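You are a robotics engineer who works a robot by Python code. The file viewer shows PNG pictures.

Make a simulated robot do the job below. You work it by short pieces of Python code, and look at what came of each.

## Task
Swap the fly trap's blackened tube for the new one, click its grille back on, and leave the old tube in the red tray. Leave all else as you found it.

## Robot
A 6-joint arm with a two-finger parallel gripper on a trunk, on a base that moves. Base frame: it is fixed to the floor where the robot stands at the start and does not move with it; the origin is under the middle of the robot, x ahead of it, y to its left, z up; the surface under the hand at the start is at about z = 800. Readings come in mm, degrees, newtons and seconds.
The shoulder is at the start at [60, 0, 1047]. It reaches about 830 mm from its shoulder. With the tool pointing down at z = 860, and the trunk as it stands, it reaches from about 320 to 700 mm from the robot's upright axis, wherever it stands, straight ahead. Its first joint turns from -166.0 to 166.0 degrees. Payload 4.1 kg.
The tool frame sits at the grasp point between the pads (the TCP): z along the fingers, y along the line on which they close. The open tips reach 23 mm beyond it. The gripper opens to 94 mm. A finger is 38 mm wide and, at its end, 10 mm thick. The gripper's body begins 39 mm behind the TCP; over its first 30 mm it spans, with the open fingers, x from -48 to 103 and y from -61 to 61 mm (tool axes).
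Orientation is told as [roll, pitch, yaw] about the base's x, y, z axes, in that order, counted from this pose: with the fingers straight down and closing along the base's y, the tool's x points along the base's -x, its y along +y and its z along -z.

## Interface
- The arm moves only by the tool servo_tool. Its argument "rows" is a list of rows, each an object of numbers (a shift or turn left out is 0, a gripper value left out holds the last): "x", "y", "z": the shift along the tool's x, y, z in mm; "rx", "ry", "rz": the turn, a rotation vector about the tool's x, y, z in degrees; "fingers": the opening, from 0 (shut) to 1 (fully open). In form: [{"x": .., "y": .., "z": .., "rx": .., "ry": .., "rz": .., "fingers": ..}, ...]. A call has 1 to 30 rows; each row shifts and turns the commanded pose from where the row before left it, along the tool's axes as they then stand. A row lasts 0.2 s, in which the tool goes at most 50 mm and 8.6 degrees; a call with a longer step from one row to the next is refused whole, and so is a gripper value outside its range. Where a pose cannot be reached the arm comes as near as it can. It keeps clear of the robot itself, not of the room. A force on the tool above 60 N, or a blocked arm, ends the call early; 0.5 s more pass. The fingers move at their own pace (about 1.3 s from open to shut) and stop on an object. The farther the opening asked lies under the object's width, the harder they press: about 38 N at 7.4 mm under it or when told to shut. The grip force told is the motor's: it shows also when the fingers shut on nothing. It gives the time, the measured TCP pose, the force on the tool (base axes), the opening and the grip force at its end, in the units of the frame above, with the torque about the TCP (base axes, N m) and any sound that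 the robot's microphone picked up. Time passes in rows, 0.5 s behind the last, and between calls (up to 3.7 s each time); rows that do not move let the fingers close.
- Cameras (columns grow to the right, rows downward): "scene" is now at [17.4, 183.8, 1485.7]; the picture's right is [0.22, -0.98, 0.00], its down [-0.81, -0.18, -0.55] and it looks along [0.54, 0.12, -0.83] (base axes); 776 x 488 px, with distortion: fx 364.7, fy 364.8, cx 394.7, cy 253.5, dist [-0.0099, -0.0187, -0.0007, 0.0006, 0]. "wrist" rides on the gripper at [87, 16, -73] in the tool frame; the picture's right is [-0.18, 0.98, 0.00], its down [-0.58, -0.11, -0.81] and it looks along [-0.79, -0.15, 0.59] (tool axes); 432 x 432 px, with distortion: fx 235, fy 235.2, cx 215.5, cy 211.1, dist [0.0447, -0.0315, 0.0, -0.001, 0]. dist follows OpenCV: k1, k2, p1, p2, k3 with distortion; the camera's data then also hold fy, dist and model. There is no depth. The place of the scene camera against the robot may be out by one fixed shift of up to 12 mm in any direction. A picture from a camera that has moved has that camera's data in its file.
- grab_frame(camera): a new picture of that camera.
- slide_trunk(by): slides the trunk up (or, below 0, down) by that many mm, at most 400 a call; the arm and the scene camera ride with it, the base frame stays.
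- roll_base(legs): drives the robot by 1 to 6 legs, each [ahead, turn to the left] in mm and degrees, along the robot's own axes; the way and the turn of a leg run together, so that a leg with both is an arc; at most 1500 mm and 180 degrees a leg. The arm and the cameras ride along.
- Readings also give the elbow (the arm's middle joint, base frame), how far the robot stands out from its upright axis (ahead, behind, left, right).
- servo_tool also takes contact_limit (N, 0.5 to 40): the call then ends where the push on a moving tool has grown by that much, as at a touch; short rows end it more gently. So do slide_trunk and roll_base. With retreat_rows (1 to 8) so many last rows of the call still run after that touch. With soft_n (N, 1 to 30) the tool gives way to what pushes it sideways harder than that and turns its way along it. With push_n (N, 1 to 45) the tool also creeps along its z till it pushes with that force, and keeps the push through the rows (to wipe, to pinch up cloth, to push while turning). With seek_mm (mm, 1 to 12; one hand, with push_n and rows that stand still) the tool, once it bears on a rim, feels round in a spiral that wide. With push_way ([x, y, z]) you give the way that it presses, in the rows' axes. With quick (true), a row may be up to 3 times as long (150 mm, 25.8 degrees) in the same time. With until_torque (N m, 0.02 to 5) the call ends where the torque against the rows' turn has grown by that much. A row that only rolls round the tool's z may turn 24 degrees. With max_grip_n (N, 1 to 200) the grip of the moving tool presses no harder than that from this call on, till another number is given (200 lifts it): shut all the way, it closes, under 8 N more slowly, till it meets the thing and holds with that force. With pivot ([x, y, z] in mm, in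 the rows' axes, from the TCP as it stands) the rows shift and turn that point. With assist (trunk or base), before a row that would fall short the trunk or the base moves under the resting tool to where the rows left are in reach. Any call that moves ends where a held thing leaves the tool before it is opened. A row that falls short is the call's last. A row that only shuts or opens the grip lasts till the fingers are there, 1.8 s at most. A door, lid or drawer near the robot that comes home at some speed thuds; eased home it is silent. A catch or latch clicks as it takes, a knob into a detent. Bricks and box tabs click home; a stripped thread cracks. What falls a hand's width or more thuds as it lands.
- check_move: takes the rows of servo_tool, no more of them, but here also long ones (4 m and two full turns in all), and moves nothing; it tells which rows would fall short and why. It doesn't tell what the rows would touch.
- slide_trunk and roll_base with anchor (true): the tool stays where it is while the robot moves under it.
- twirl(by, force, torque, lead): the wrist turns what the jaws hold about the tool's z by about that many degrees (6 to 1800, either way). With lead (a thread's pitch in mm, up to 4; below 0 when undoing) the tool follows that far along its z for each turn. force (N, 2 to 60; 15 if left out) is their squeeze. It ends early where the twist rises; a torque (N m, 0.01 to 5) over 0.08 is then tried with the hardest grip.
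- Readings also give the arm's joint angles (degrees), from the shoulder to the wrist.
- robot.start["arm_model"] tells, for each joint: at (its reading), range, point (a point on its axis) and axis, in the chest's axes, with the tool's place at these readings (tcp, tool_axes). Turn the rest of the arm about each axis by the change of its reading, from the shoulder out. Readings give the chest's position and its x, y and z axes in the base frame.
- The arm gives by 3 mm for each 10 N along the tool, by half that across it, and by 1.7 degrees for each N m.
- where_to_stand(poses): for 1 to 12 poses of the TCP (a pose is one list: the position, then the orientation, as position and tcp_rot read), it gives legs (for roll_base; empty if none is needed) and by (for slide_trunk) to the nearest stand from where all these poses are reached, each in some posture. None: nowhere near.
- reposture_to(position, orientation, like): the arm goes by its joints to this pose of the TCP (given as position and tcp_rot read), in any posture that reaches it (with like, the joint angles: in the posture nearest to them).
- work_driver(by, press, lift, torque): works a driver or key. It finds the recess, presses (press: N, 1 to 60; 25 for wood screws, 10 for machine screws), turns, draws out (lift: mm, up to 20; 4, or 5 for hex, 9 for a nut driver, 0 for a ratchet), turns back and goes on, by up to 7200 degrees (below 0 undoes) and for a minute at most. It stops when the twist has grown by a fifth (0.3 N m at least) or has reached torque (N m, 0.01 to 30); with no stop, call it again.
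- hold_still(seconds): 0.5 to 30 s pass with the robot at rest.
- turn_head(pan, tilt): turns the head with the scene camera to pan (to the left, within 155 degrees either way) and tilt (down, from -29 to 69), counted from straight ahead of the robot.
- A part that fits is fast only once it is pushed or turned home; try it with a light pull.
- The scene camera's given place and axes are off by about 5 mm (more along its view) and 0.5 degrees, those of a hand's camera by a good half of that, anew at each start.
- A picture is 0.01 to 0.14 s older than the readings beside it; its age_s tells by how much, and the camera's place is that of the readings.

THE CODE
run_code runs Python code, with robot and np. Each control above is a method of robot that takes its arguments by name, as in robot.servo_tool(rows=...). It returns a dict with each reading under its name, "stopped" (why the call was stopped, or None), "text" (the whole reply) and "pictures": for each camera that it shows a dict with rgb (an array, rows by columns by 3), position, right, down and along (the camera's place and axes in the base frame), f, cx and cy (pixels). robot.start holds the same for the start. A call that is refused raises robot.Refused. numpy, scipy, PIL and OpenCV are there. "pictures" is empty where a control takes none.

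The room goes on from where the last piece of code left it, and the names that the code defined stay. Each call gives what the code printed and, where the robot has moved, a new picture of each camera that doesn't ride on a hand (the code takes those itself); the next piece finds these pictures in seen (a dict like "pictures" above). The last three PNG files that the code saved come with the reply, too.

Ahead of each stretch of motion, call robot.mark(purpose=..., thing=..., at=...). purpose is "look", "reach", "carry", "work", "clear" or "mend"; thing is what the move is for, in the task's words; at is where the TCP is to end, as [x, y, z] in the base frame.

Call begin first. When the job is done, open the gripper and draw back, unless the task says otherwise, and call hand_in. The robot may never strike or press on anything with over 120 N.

Request:
begin()

```text
The code runs in /workdir/runs/start0.
t: 0.0
position: [423.5, -82.8, 1064.1]
tcp_rot: [0.0, 0.0, 0.1]
wrist_force: [-0.1, -0.2, 0.6]
ft_torque: [0.01, 0.02, -0.04]
opening: 94.1
finger_force: 0.0
joint angles: [12.8, 3.3, 0.0, 113.1, 0.0, 63.6, -12.8]
elbow: [112.0, -11.1, 1359.1]
trunk travel left (down, up): [-477.0, 113.0]
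robot x, y, heading: [0.4, 1.6, -0.0]
stands out: [471.0, 255.0, 292.0, 268.0]
chest position: [0.7, -0.7, 1048.6]
chest axes: [[1.0, 0.0, 0.0], [0.0, 1.0, 0.0], [0.0, 0.0, 1.0]]
head pan, tilt: [12.6, 56.3]
at 0 s; pictures: scene
```

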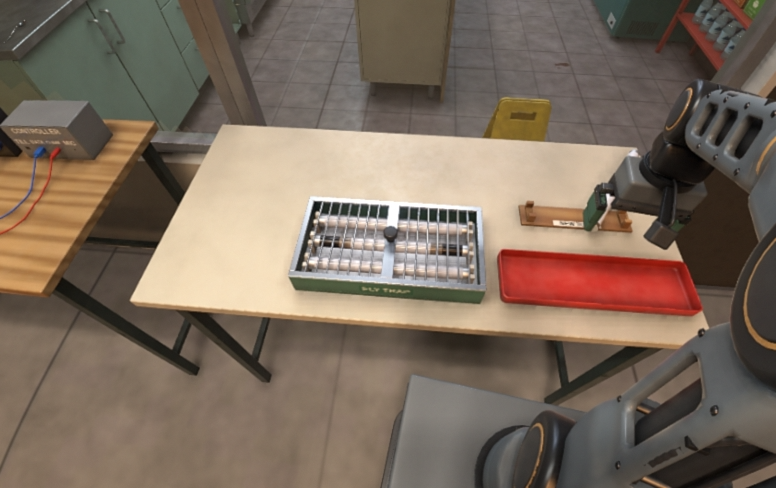

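```python
from PIL import Image
import cv2, json
print({k:v for k,v in robot.start.items() if k not in('pictures',)})
s=robot.grab_frame(camera='scene'); w=robot.grab_frame(camera='wrist')
print(s.keys())
for r in (s,w):
    for n,p in r['pictures'].items():
        print(n,{k:v for k,v in p.items() if k!='rgb'})
S=s['pictures']['scene'];W=w['pictures']['wrist']
Image.fromarray(S['rgb']).crop((270,170,510,320)).resize((1440,900),Image.LANCZOS).save('a.png')
Image.fromarray(S['rgb']).crop((480,130,720,330)).resize((1200,1000),Image.LANCZOS).save('b.png')
Image.fromarray(W['rgb']).resize((864,864),Image.LANCZOS).save('c.png')
```

```text
{'stopped': None, 'text': 't: 0.0\nposition: [423.5, -82.8, 1064.1]\ntcp_rot: [0.0, 0.0, 0.1]\nwrist_force: [-0.1, -0.2, 0.6]\nft_torque: [0.01, 0.02, -0.04]\nopening: 94.1\nfinger_force: 0.0\njoint angles: [12.8, 3.3, 0.0, 113.1, 0.0, 63.6, -12.8]\nelbow: [112.0, -11.1, 1359.1]\ntrunk travel left (down, up): [-477.0, 113.0]\nrobot x, y, heading: [0.4, 1.6, -0.0]\nstands out: [471.0, 255.0, 292.0, 268.0]\nchest position: [0.7, -0.7, 1048.6]\nchest axes: [[1.0, 0.0, 0.0], [0.0, 1.0, 0.0], [0.0, 0.0, 1.0]]\nhead pan, tilt: [12.6, 56.3]', 't': 0.0, 'position': [423.5, -82.8, 1064.1], 'tcp_rot': [0.0, 0.0, 0.1], 'wrist_force': [-0.1, -0.2, 0.6], 'ft_torque': [0.01, 0.02, -0.04], 'opening': 94.1, 'finger_force': 0.0, 'joint angles': [12.8, 3.3, 0.0, 113.1, 0.0, 63.6, -12.8], 'elbow': [112.0, -11.1, 1359.1], 'trunk travel left (down, up)': [-477.0, 113.0], 'robot x, y, heading': [0.4, 1.6, -0.0], 'stands out': [471.0, 255.0, 292.0, 268.0], 'chest position': [0.7, -0.7, 1048.6], 'chest axes': [[1.0, 0.0, 0.0], [0.0, 1.0, 0.0], [0.0, 0.0, 1.0]], 'head pan, tilt': [12.6, 56.3], 'arm_model': {'at': [12.77, 3.31, 0.0, 113.08, -0.01, 63.62, -12.76],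 'range': [[-164.0, 164.0], [-84.0, 118.0], [0.0, 0.0], [2.0, 147.0], [-164.0, 164.0], [-115.0, 115.0], [-172.0, 172.0]], 'point': [[60.0, 0.0, -161.8], [60.0, 0.0, -0.9], [65.3, -1.2, 92.6], [112.8, -12.0, 308.6], [222.7, -36.9, 293.2], [422.8, -82.3, 191.4], [422.8, -82.3, 121.4]], 'axis': [[0.0, 0.0, -1.0], [0.221, 0.9753, 0.0], [0.0, 0.0, 0.0], [0.221, 0.9753, 0.0], [0.8737, -0.1979, -0.4444], [0.2209, 0.9753, -0.0001], [-0.0001, 0.0, -1.0]], 'slides': [False, False, False, False, False, False, False], 'tcp': [422.8, -82.3, 14.4], 'tool_axes': [[-1.0, 0.0001, 0.0001], [0.0001, 1.0, 0.0], [-0.0001, 0.0, -1.0]]}}
dict_keys(['stopped', 'text', 'taken', 'pictures'])
scene {'position': array([  17.4,  183.8, 1485.7]), 'right': array([ 0.2179, -0.976 ,  0.    ]), 'down': array([-0.8121, -0.1813, -0.5547]), 'along': array([ 0.5414,  0.1208, -0.832 ]), 'f': 364.7, 'cx': 394.7, 'cy': 253.5, 'fy': 364.8, 'dist': array([-0.0099, -0.0187, -0.0007,  0.0006,  0.    ]), 'model': 'radial', 'age_s': 0.019}
wrist {'position': array([ 335.9,  -66.6, 1137.4]), 'right': array([1.841e-01, 9.829e-01, 1.000e-04]), 'down': array([ 0.5811, -0.1088,  0.8066]), 'along': array([ 0.7927, -0.1484, -0.5912]), 'f': 235.0, 'cx': 215.5, 'cy': 211.1, 'fy': 235.2, 'dist': array([ 0.0447, -0.0315,  0.    , -0.001 ,  0.    ]), 'model': 'radial', 'age_s': 0.046}
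at 0 s; pictures: a.png, b.png, c.png
```

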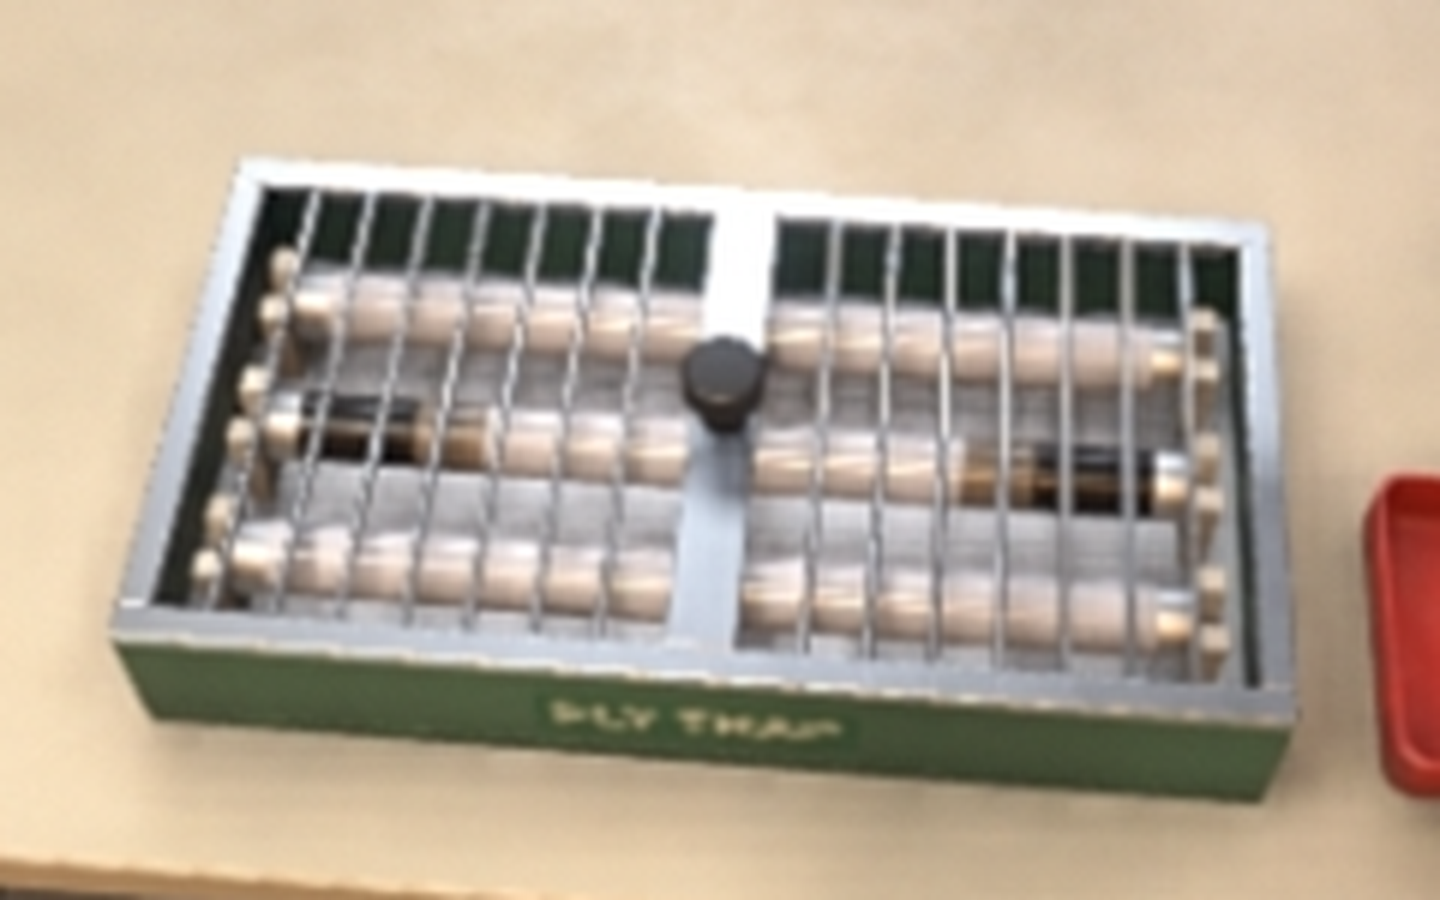

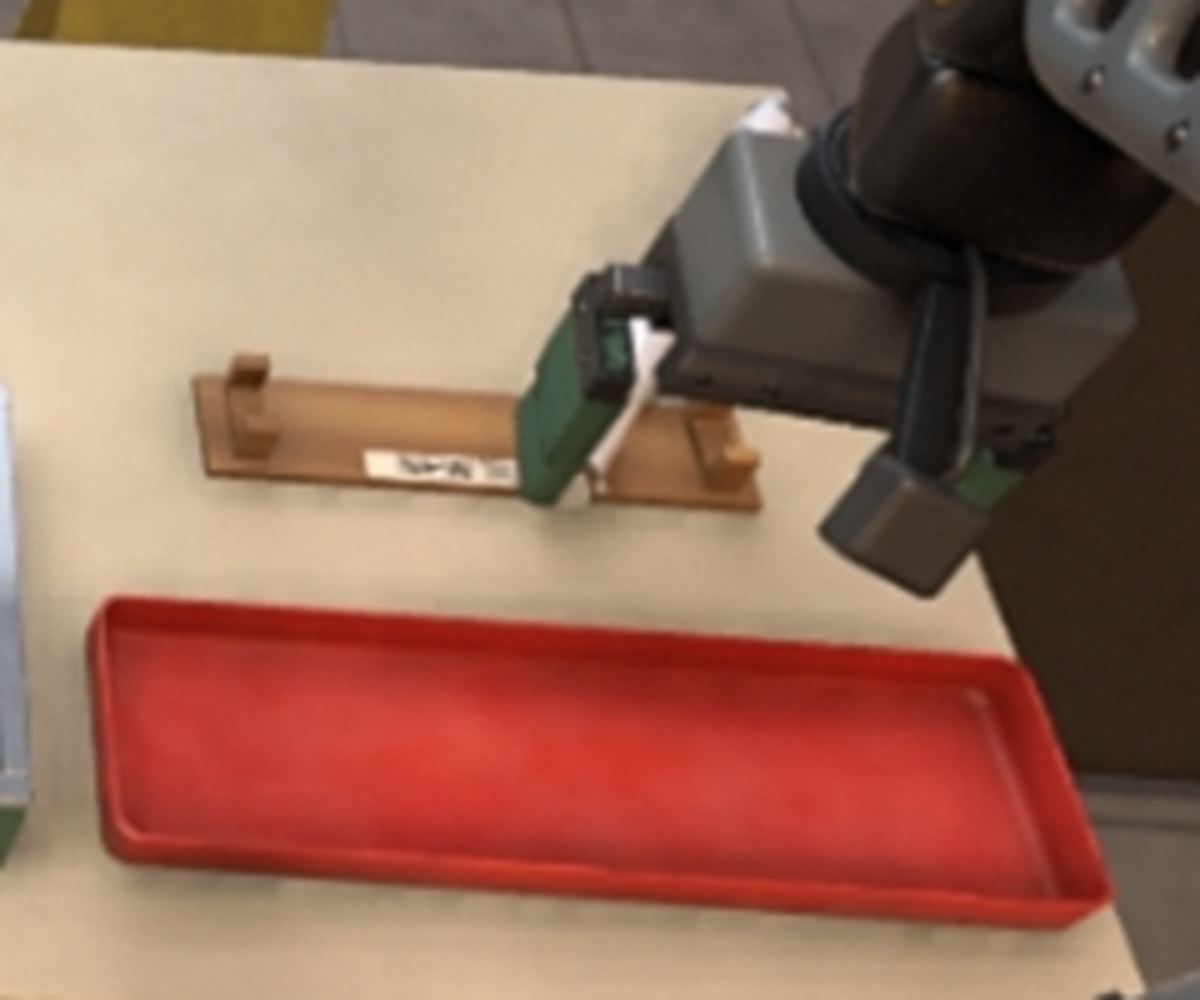

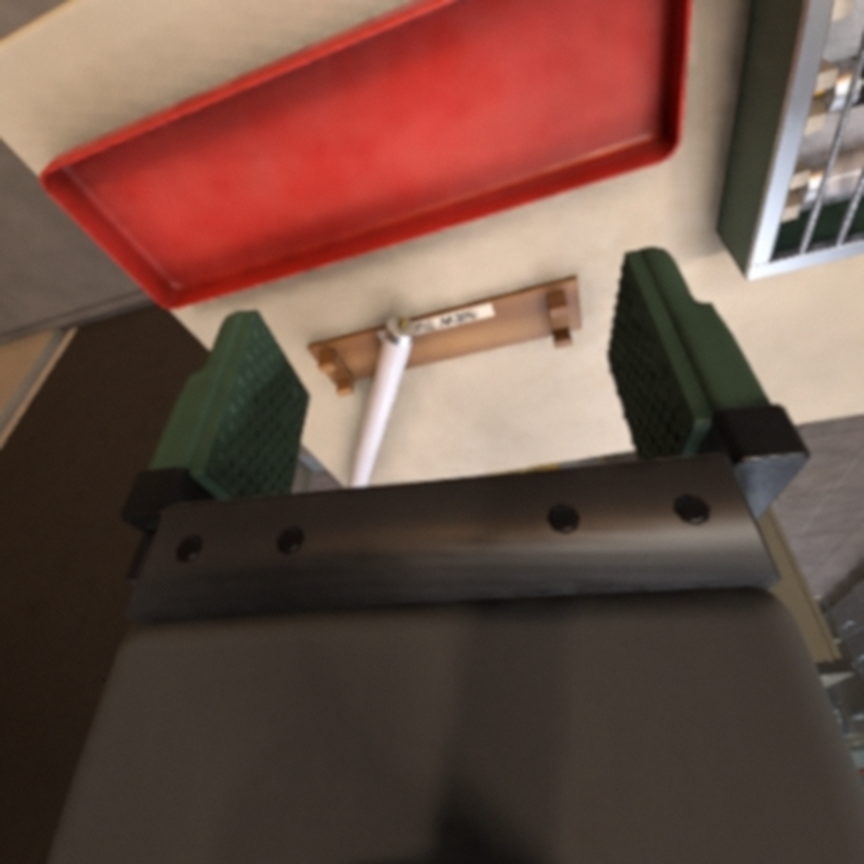

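```python
from scipy.spatial.transform import Rotation as Rot
def K(p): return np.array([[p['f'],0,p['cx']],[0,p.get('fy',p['f']),p['cy']],[0,0,1.]])
def ray(p,u,v):
    q=cv2.undistortPoints(np.array([[[u,v]]],float),K(p),np.array(p['dist'],float))[0,0]
    d=q[0]*np.array(p['right'])+q[1]*np.array(p['down'])+np.array(p['along'])
    return np.array(p['position'],float),d/np.linalg.norm(d)
def onz(p,u,v,z):
    o,d=ray(p,u,v); return o+d*(z-o[2])/d[2]
def proj(p,P):
    P=np.atleast_2d(np.array(P,float))-p['position']
    c=np.stack([P@p['right'],P@p['down'],P@p['along']],1)
    return cv2.projectPoints(c,np.zeros(3),np.zeros(3),K(p),np.array(p['dist'],float))[0][:,0]
def tri(obs):
    A=np.zeros((3,3));b=np.zeros(3);R=[]
    for p,u,v in obs:
        o,d=ray(p,u,v);M=np.eye(3)-np.outer(d,d);A+=M;b+=M@o;R.append((o,M))
    X=np.linalg.solve(A,b)
    return X,[round(float(np.linalg.norm(M@(X-o))),1) for o,M in R]
def crop(p,box,sc,name,grid=None):
    from PIL import ImageDraw
    im=Image.fromarray(p['rgb']).crop(box).resize((int((box[2]-box[0])*sc),int((box[3]-box[1])*sc)),Image.BICUBIC)
    if grid:
        d=ImageDraw.Draw(im)
        for u in range((box[0]//grid+1)*grid,box[2],grid):
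            x=(u-box[0]+.5)*sc; d.line([(x,0),(x,8)],fill=(0,255,255)); d.text((x+2,8),str(u),fill=(0,255,255))
        for v in range((box[1]//grid+1)*grid,box[3],grid):
            y=(v-box[1]+.5)*sc; d.line([(0,y),(8,y)],fill=(0,255,255)); d.text((10,y-5),str(v),fill=(0,255,255))
    im.save(name)
def ortho(p,z,xr,yr,sc,name=None,grid=50):
    # top view: up=+x, left=+y
    xs=np.arange(xr[1],xr[0],-1/sc); ys=np.arange(yr[1],yr[0],-1/sc)
    Y,X=np.meshgrid(ys,xs); P=np.stack([X.ravel(),Y.ravel(),np.full(X.size,z)],1)-p['position']
    c=np.stack([P@p['right'],P@p['down'],P@p['along']],1)
    x=c[:,0]/c[:,2];y=c[:,1]/c[:,2];r2=x*x+y*y;k1,k2,p1,p2,k3=p['dist']
    f=1+k1*r2+k2*r2*r2
    xd=x*f+2*p1*x*y+p2*(r2+2*x*x);yd=y*f+p1*(r2+2*y*y)+2*p2*x*y
    u=xd*p['f']+p['cx'];v=yd*p['fy']+p['cy']
    bad=(c[:,2]<=0)|(r2>2.2);u[bad]=-9;v[bad]=-9
    im=cv2.remap(p['rgb'],u.reshape(X.shape).astype('f4'),v.reshape(X.shape).astype('f4'),cv2.INTER_CUBIC)
    if name:
        im2=im.copy()
        if grid:
            for gx in range(int(np.ceil(xr[0]/grid))*grid,int(xr[1])+1,grid):
                r=int(round((xr[1]-gx)*sc)); cv2.line(im2,(0,r),(14,r),(0,255,255),1); cv2.putText(im2,str(gx),(16,r+4),0,0.4,(0,255,255),1)
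                for gy in range(int(np.ceil(yr[0]/grid))*grid,int(yr[1])+1,grid):
                    cc=int(round((yr[1]-gy)*sc)); cv2.drawMarker(im2,(cc,r),(0,255,255),0,7,1)
            for gy in range(int(np.ceil(yr[0]/grid))*grid,int(yr[1])+1,grid):
                cc=int(round((yr[1]-gy)*sc)); cv2.putText(im2,str(gy),(cc-12,12),0,0.4,(0,255,255),1)
        Image.fromarray(im2).save(name)
    return im
S0=S;W0=W
ortho(S0,800,(250,900),(-450,650),1.3,'a.png')
ortho(W0,800,(250,900),(-450,250),1.5,'b.png')
crop(W0,(130,120,310,260),7,'c.png',10)
```

```text
at 0 s; pictures: a.png, b.png, c.png
```

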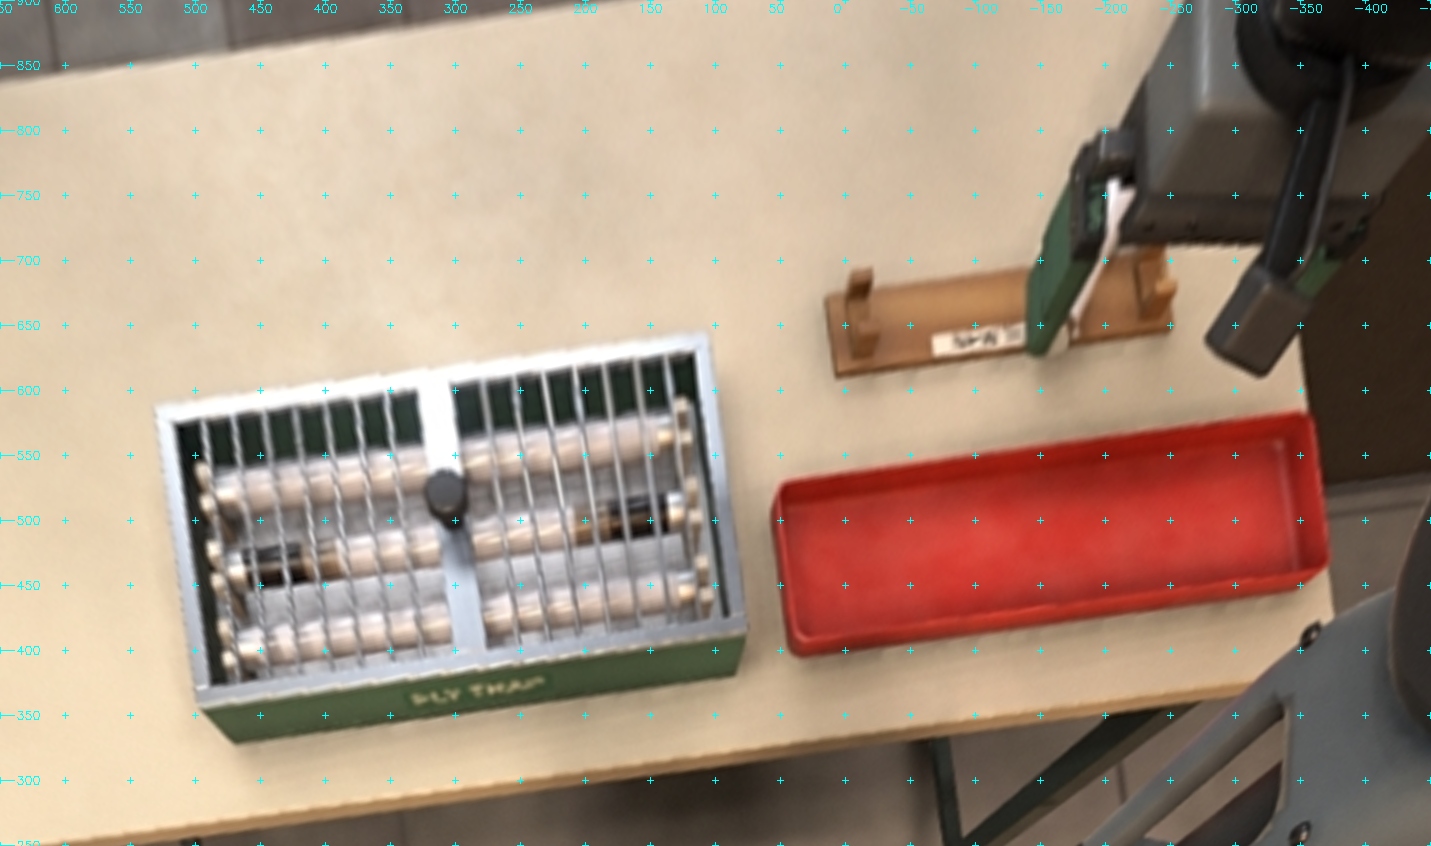

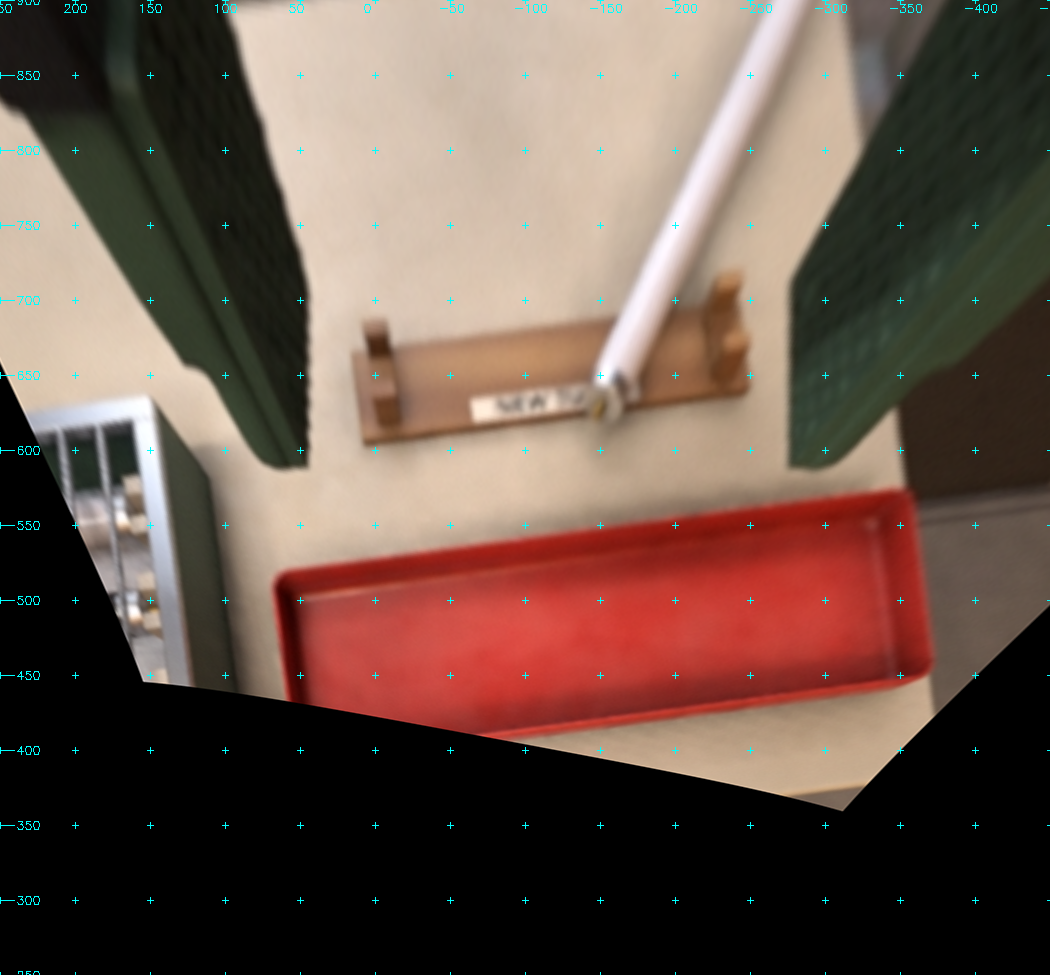

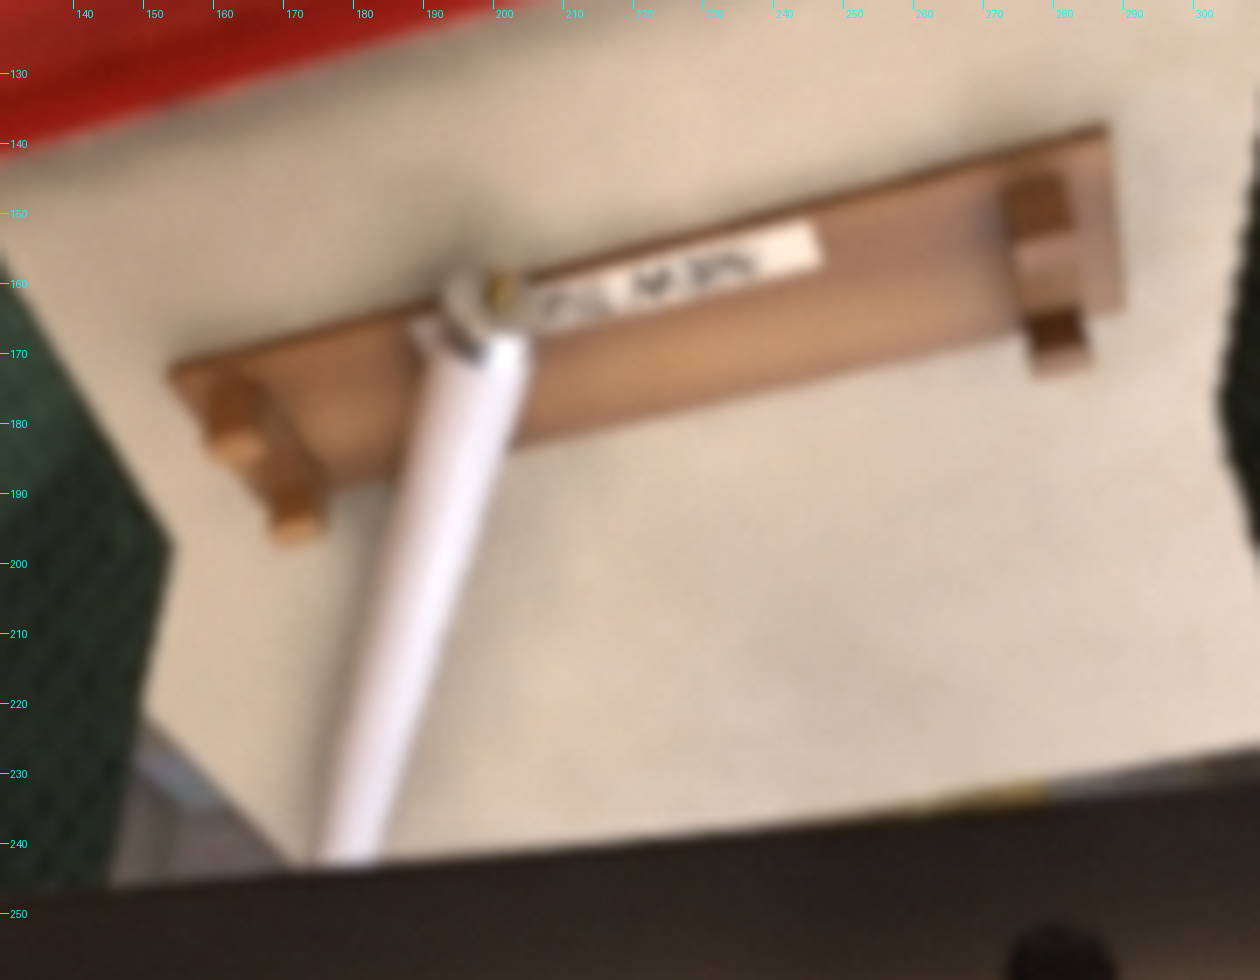

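```python
f=lambda x,y:(270+x/6-.5,170+y/6-.5)
bl=onz(S0,*f(152,718),800); br=onz(S0,*f(1265,802),800); print(bl,br,np.linalg.norm(bl-br),np.degrees(np.arctan2((br-bl)[0],-(br-bl)[1])))
for z in (850,855,860,865,870):
    c=[onz(S0,*f(*q),z) for q in ((110,630),(1298,718),(1268,226),(243,157))]
    print(z,np.round(c,0)[:,:2].tolist(),np.round(np.mean(c,0)),round(np.linalg.norm(c[0]-c[1])),round(np.linalg.norm(c[1]-c[2])))
for z in (880,885,890,895,900): print('knob',onz(S0,*f(723,372),z))
print('table',[np.round(onz(S0,*q,800)) for q in ((131,302),(222,125),(636,148),(690,345))])
for z in (0,100,200,300): print('base',z,np.round(onz(S0,412,376,z)),np.round(onz(S0,545,402,z)),np.round(onz(S0,565,388,z)),np.round(onz(S0,268,378,z)))
crop(S0,(380,300,776,488),3.5,'a.png',20)
for P in ([[450,275,880,0,0,-82.5],[690,305,830,0,0,-82.5],[770,-220,815,0,0,-26],[470,-155,820,0,0,-82.5]],):
    print(robot.where_to_stand(poses=P)['text'])
```

```text
[328.45412029 470.60949296 800.        ] [381.47959703  83.16116996 800.        ] 391.05997516861936 7.792982801134049
850 [[334.0, 476.0], [388.0, 83.0], [598.0, 111.0], [547.0, 505.0]] [467. 294. 850.] 397 213
855 [[332.0, 473.0], [385.0, 83.0], [594.0, 112.0], [543.0, 503.0]] [463. 293. 855.] 394 211
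860 [[329.0, 471.0], [382.0, 84.0], [589.0, 113.0], [538.0, 500.0]] [460. 292. 860.] 390 209
865 [[327.0, 469.0], [379.0, 85.0], [585.0, 113.0], [534.0, 498.0]] [456. 291. 865.] 387 208
870 [[324.0, 467.0], [376.0, 86.0], [580.0, 114.0], [530.0, 495.0]] [453. 290. 870.] 384 206
knob [463.06635929 293.26111156 880.        ]
knob [459.38742286 292.35751976 885.        ]
knob [455.70848643 291.45392795 890.        ]
knob [452.02954999 290.55033614 895.        ]
knob [448.35061356 289.64674433 900.        ]
table [array([223., 797., 800.]), array([800., 885., 800.]), array([ 962., -305.,  800.]), array([ 379., -330.,  800.])]
base 0 [424. 203.   0.] [ 437. -318.    0.] [ 507. -396.    0.] [289. 764.   0.]
base 100 [396. 202. 100.] [ 409. -284.  100.] [ 474. -357.  100.] [271. 725. 100.]
base 200 [369. 201. 200.] [ 380. -250.  200.] [ 441. -318.  200.] [252. 686. 200.]
base 300 [342. 199. 300.] [ 352. -217.  300.] [ 408. -279.  300.] [234. 647. 300.]
legs: [[0.0, 14.0], [309.2, 0.0], [0.0, -14.0]]
by: -200.0
at 0 s; pictures: scene, a.png
```

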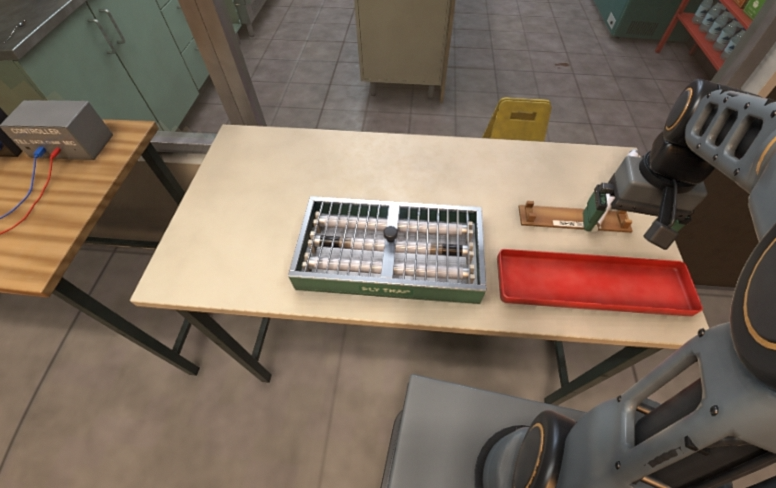

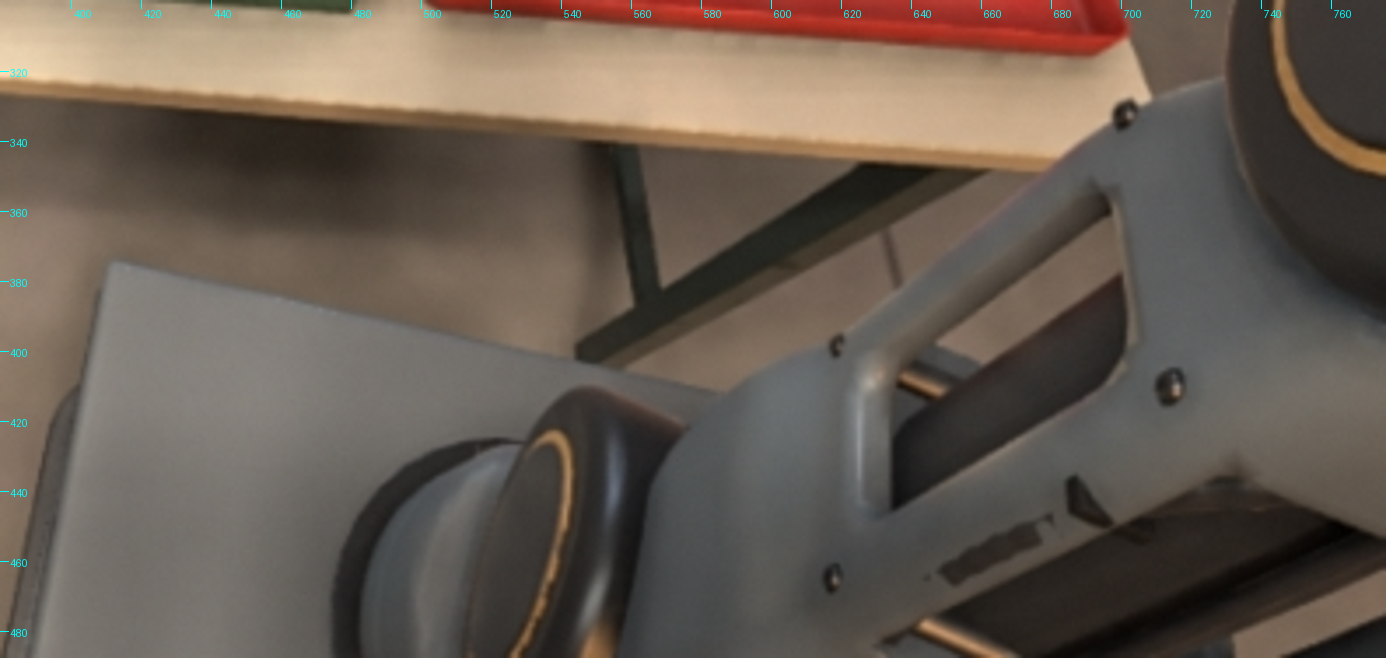

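```python
pts=[(380+x/3.5-.5,300+y/3.5-.5) for x,y in ((333,600),(345,545),(380,492),(430,455),(490,438),(335,640))]
for z in (700,740,760,780,800,820,840):
    P=np.array([onz(S0,*q,z) for q in pts]); print(z,np.round(np.hypot(P[:,0]-60,P[:,1])),np.round(onz(S0,412,375,z)),np.round(onz(S0,584,411,z)),np.round(onz(S0,386,486,z)))
e1=onz(S0,380,322.5,800);e2=onz(S0,660,345.5,800);e0=onz(S0,131,302,800);print(e0,e1,e2)
crop(W0,(180,145,220,185),24,'a.png',5)
crop(S0,(295,200,345,280),14,'b.png',10)
crop(S0,(440,205,490,290),13,'c.png',10)
print(onz(S0,636,155,813),onz(W0,199,163,817))
for d in (680,690,700,710,720):
    print(d,robot.where_to_stand(poses=[[d,0,828,0,0,0]])['text'].replace('\n',' '))
```

```text
700 [ 53.  68.  88. 109. 129.  44.] [234. 195. 700.] [ 238. -159.  700.] [ 27. 202. 700.]
740 [ 58.  70.  85. 101. 118.  51.] [223. 194. 740.] [ 227. -142.  740.] [ 26. 201. 740.]
760 [ 61.  71.  83.  98. 113.  54.] [218. 194. 760.] [ 221. -133.  760.] [ 26. 201. 760.]
780 [ 63.  72.  83.  95. 108.  58.] [212. 194. 780.] [ 216. -124.  780.] [ 26. 200. 780.]
800 [ 66.  73.  82.  92. 104.  61.] [207. 193. 800.] [ 210. -116.  800.] [ 25. 200. 800.]
820 [69. 75. 82. 90. 99. 65.] [201. 193. 820.] [ 204. -107.  820.] [ 25. 199. 820.]
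840 [72. 77. 82. 88. 95. 69.] [196. 193. 840.] [199. -98. 840.] [ 25. 199. 840.]
[223.19249022 797.11979097 800.        ] [294.65684219 275.91031945 800.        ] [ 365.28537694 -269.70818089  800.        ]
[ 914.03018325 -291.47785571  813.        ] [ 616.20530226 -149.27051831  817.        ]
680 legs: [[150.0, 0.0]] by: 100.0
690 legs: [[150.0, 0.0]] by: 100.0
700 legs: [[150.0, 0.0]] by: 100.0
710 legs: [[150.0, 0.0]] by: 100.0
720 legs: [[150.0, 0.0]] by: 100.0
at 0 s; pictures: scene, a.png, b.png, c.png
```

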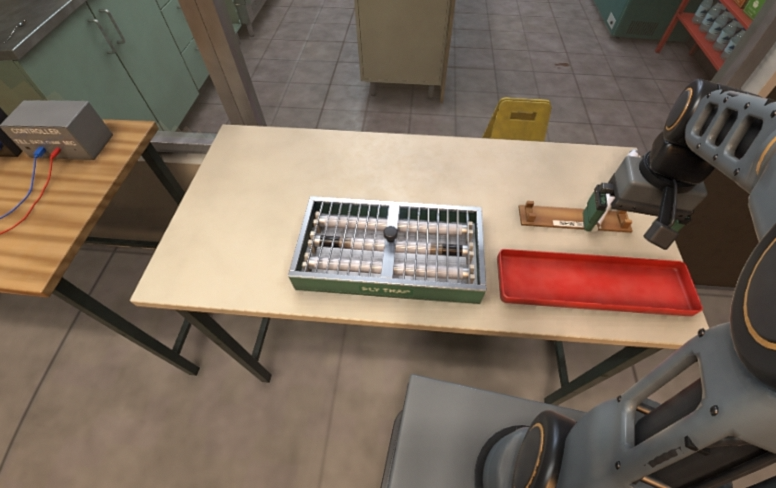

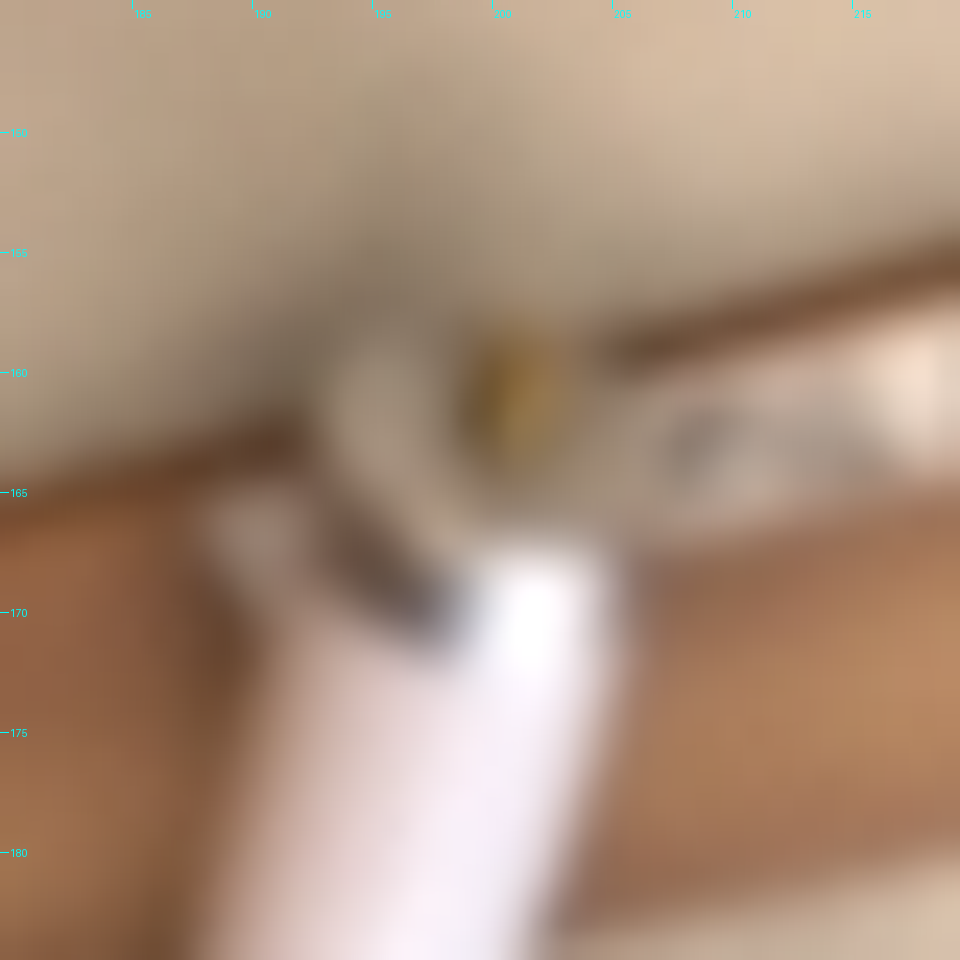

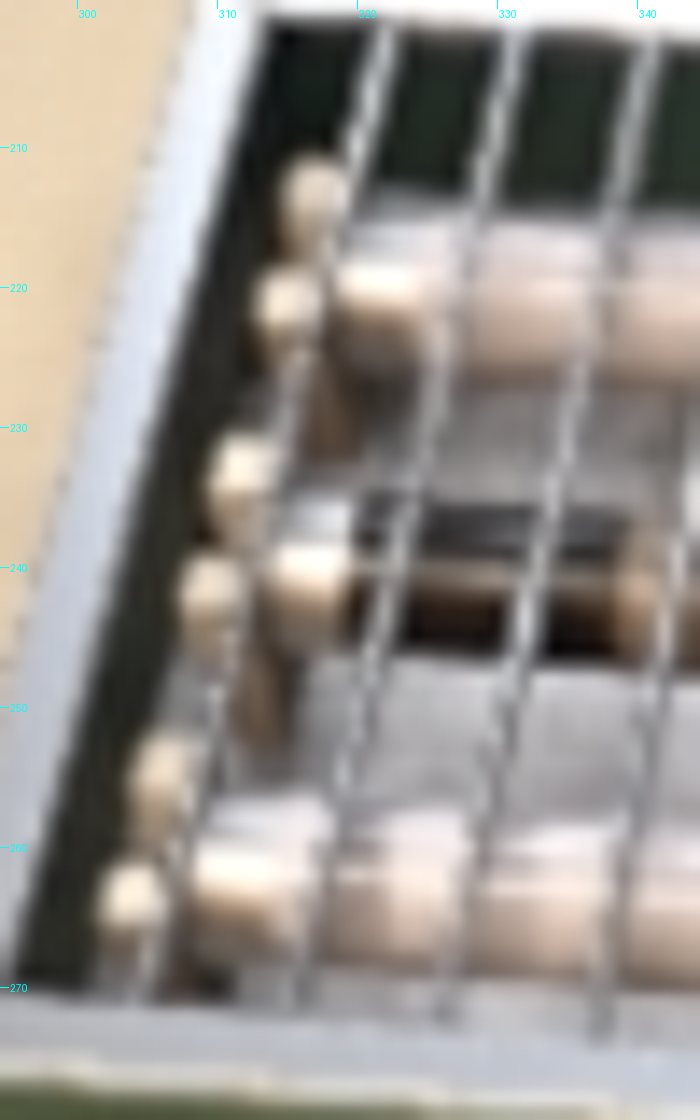

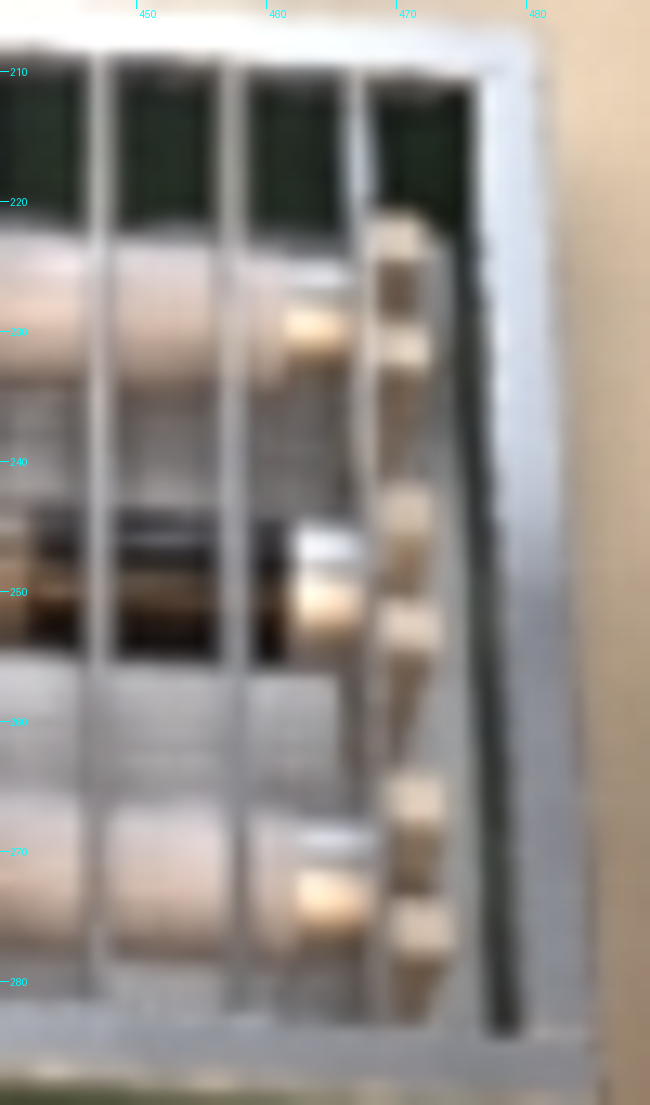

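```python
R0=np.diag([-1.,1,-1])
def Rof(rpy): return Rot.from_euler('xyz',rpy,degrees=True).as_matrix()@R0
def rpyof(R): return Rot.from_matrix(R@R0.T).as_euler('xyz',degrees=True)
def mkrows(p0,Rc,way,step=45,ang=8,fing=None):
    # way: list of (pos,R); straight segments
    rows=[];p=np.array(p0,float)
    for k,(p1,R1) in enumerate(way):
        p1=np.array(p1,float)
        rv=Rot.from_matrix(Rc.T@R1).as_rotvec()
        n=max(1,int(np.ceil(max(np.linalg.norm(p1-p)/step,np.degrees(np.linalg.norm(rv))/ang)-1e-9)))
        d=(p1-p)/n
        for i in range(n):
            t=Rc.T@d; r=np.degrees(rv/n)
            rows.append(dict(x=t[0],y=t[1],z=t[2],rx=r[0],ry=r[1],rz=r[2]))
            Rc=Rc@Rot.from_rotvec(rv/n).as_matrix()
        p=p1
    rows=[{k:float(v) for k,v in r.items()} for r in rows]
    if fing is not None: rows[0]['fingers']=float(fing)
    return rows
st=robot.start
for d in (680,690,700,705,710,720):
    rows=mkrows(st['position'],Rof(st['tcp_rot']),[([d,0,828],Rof([0,0,0]))],step=1000,ang=100)
    print(d,robot.check_move(rows=rows)['text'].replace('\n',' | '))
```

```text
680 every row is in reach
690 every row is in reach
700 every row is in reach
705 every row is in reach
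710 every row is in reach
720 would fall short: row 1 (row 1: the arm is stretched; short by 9.0 mm and 0.0 degrees; no clear posture reaches the last pose from here; it does with the base 100.0 mm ahead and 0.0 to the left; it does with the tool turned by [21.0, -21.0, 0.0] degrees about the base axes; with assist the robot looks for a place from which the rows are in reach)
at 0 s; pictures: scene
```

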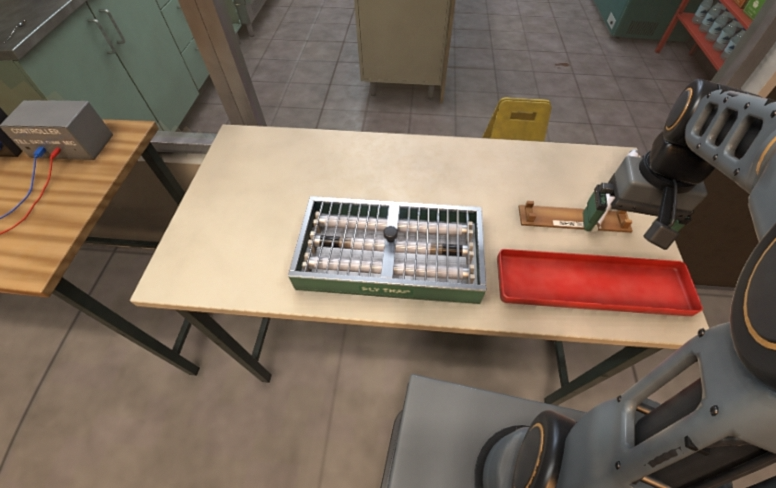

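```python
def show(r,keys=('t','stopped','position','tcp_rot','wrist_force','ft_torque','opening','finger_force','joint angles')):
    print(' | '.join(f"{k}: {r.get(k)}" for k in keys))
    known=('t:','position','tcp_rot','wrist_force','ft_torque','opening','finger_force','joint angles','elbow','trunk travel','robot x','stands out','chest','head pan')
    for l in r['text'].split('\n'):
        if not l.startswith(known): print('   >',l)
def cam(n): return robot.grab_frame(camera=n)['pictures'][n]
robot.mark(purpose='reach',thing='grille',at=[457,291,885])
r=robot.roll_base(legs=[[90,7.5]]); print(r['text']); last=r
S1=cam('scene');W1=cam('wrist')
Image.fromarray(W1['rgb'][::-1,::-1]).resize((1080,1080),Image.BICUBIC).save('a.png')
ortho(S1,800,(250,1000),(-450,650),1.3,'b.png')
```

```text
t: 1.1
position: [518.3, -17.3, 1063.5]
tcp_rot: [-0.1, 0.0, 7.7]
wrist_force: [-0.7, 0.1, 0.4]
ft_torque: [0.0, -0.03, -0.01]
opening: 94.1
finger_force: 0.0
joint angles: [12.7, 3.3, 0.0, 113.0, 0.0, 63.7, -12.7]
elbow: [202.2, 6.9, 1357.3]
trunk travel left (down, up): [-477.0, 113.0]
robot x, y, heading: [89.4, 6.6, 7.6]
stands out: [470.0, 259.0, 292.0, 268.0]
chest position: [87.5, 6.8, 1050.0]
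chest axes: [[0.9909, 0.1342, 0.0008], [-0.1342, 0.991, 0.0], [-0.0008, -0.0001, 1.0]]
head pan, tilt: [12.6, 56.3]
at 1 s; pictures: scene, a.png, b.png
```

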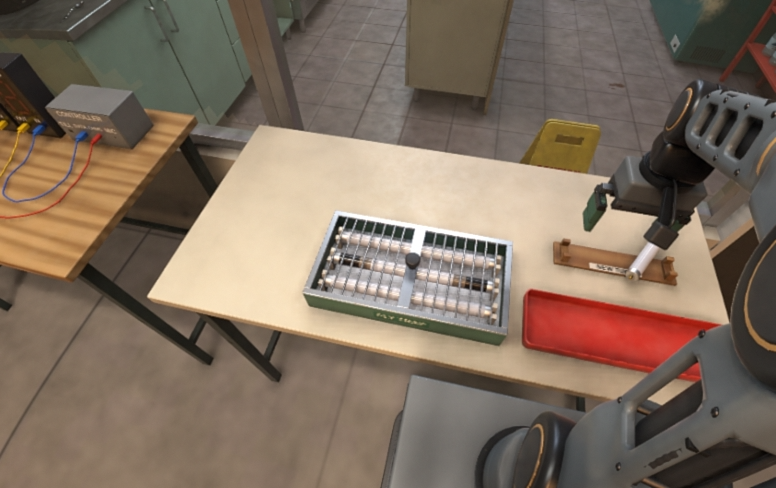

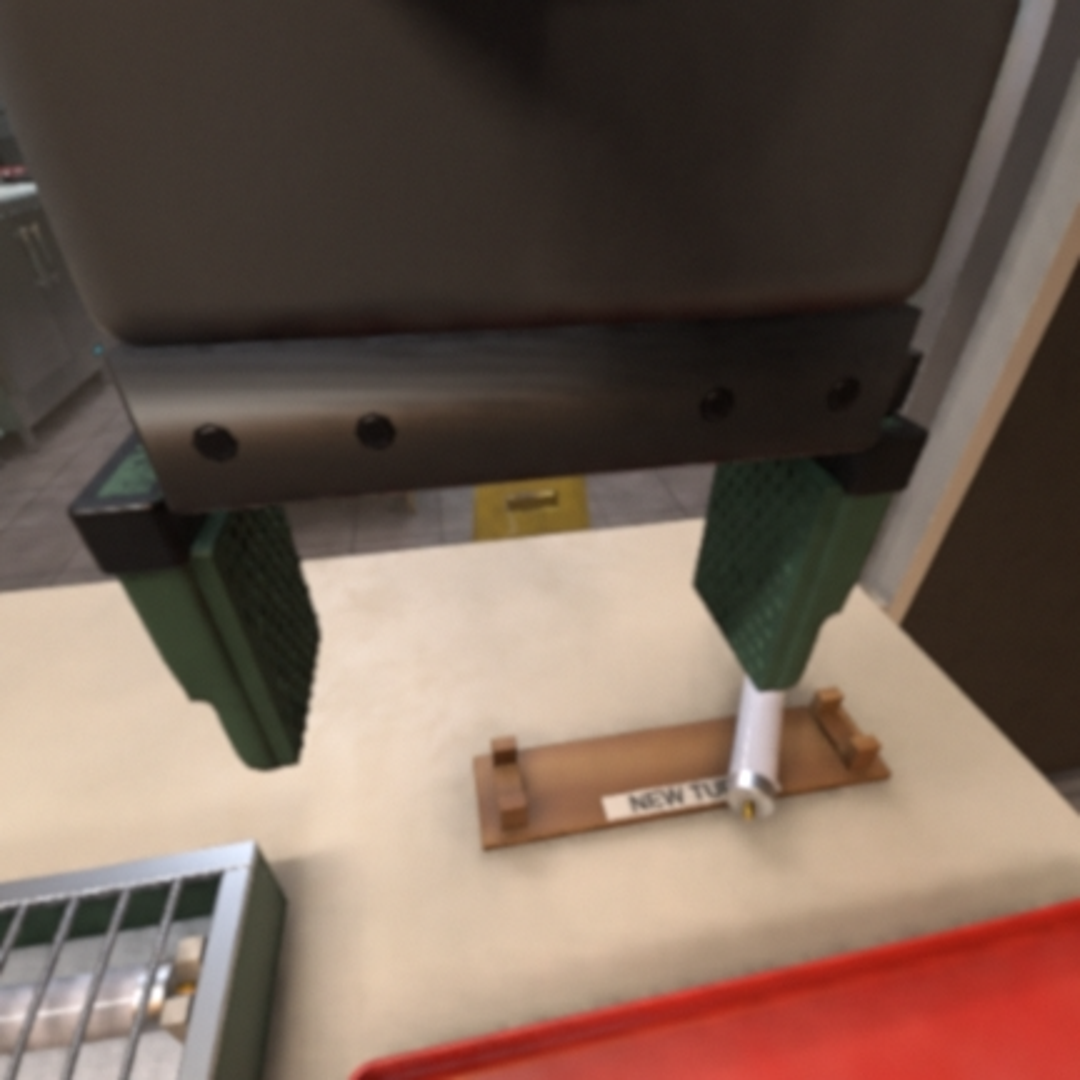

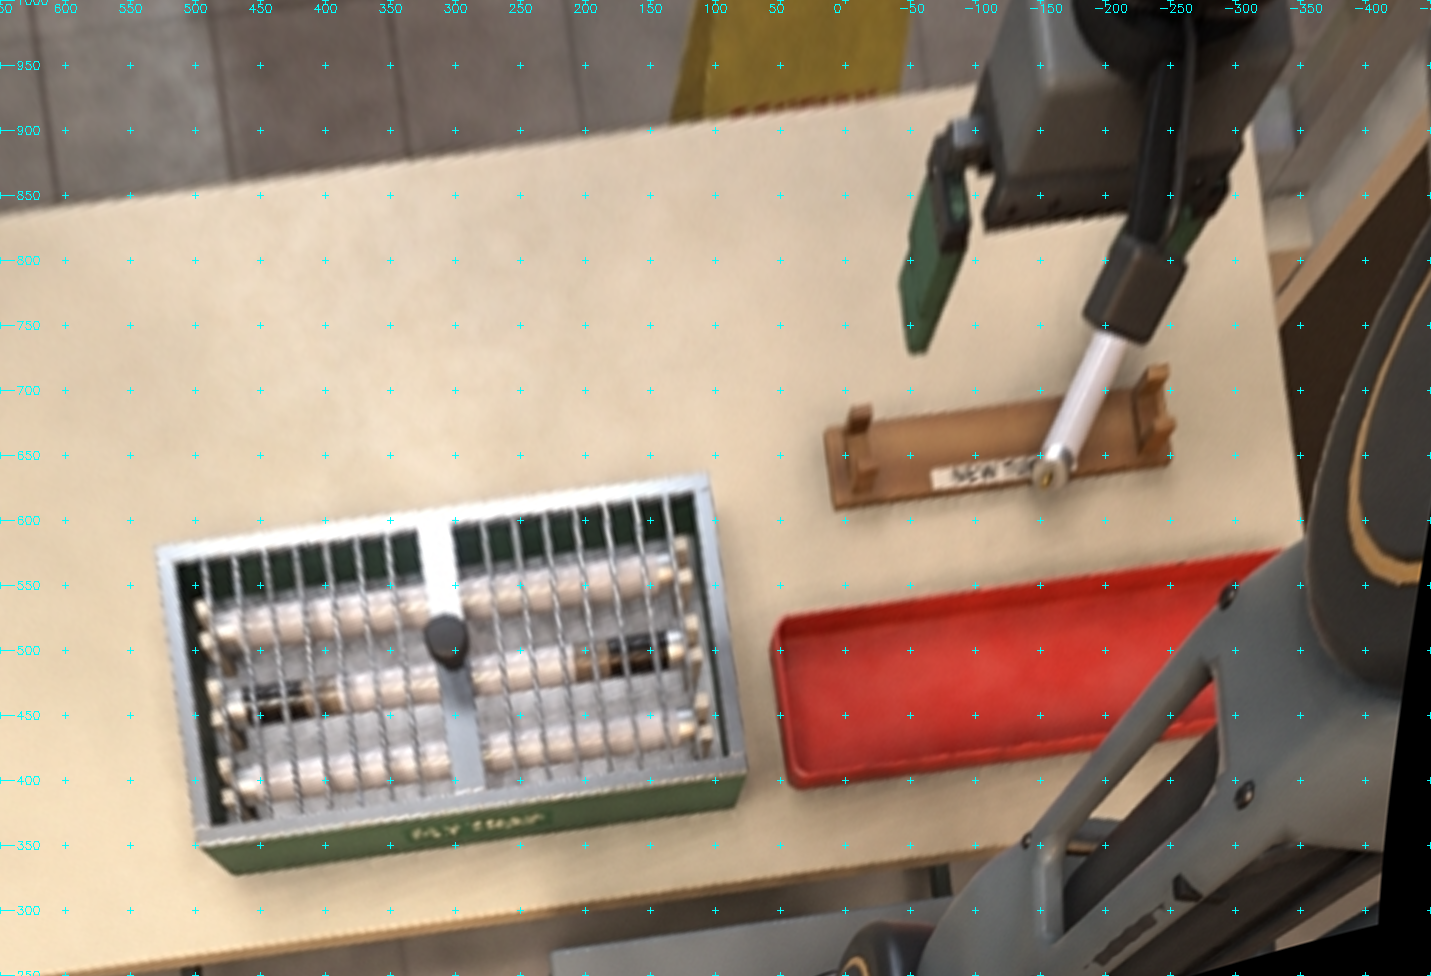

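```python
CP=np.array(last['position']);CR=Rof([0,0,7.65]);LOG=[]
def go(way,step=45,ang=8,fing=None,extra=None,quiet=False,**kw):
    global CP,CR,last
    way=[(np.array(p,float),Rof(o) if np.shape(o)==(3,) else o) for p,o in way]
    rows=mkrows(CP,CR,way,step,ang,fing)
    if extra: rows+=extra
    r=robot.servo_tool(rows=rows,**kw); last=r
    if r['stopped']:
        CP=np.array(r['position']);CR=Rof(r['tcp_rot'])
    else:
        CP,CR=way[-1]
    LOG.append((CP.copy(),CR.copy(),r))
    if not quiet:
        show(r); print('   meas-cmd',np.round(np.array(r['position'])-CP,1),np.round(np.array(r['tcp_rot'])-rpyof(CR),2))
    return r
def flip(p,name,sc=2.5): Image.fromarray(p['rgb'][::-1,::-1]).resize((int(432*sc),)*2,Image.BICUBIC).save(name)
robot.mark(purpose='reach',thing='grille',at=[457,291,885])
go([([480,200,1010],[0,0,-40])])
W2=cam('wrist');S2=cam('scene')
flip(W2,'a.png')
ortho(S2,813,(550,1000),(-400,50),2.2,'b.png')
```

```text
t: 3.4 | stopped: None | position: [482.4, 199.1, 1010.2] | tcp_rot: [0.0, -0.1, -39.9] | wrist_force: [-0.5, -1.1, -0.4] | ft_torque: [0.0, -0.04, -0.02] | opening: 94.1 | finger_force: 0.1 | joint angles: [-21.3, 9.2, 0.0, 115.8, -0.1, 54.9, 69.0]
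   > joints allow a turn about the tool's z of: [100.0, -240.0]
   meas-cmd [ 2.4 -0.9  0.2] [ 0.  -0.1  0.1]
at 3 s; pictures: scene, a.png, b.png
```

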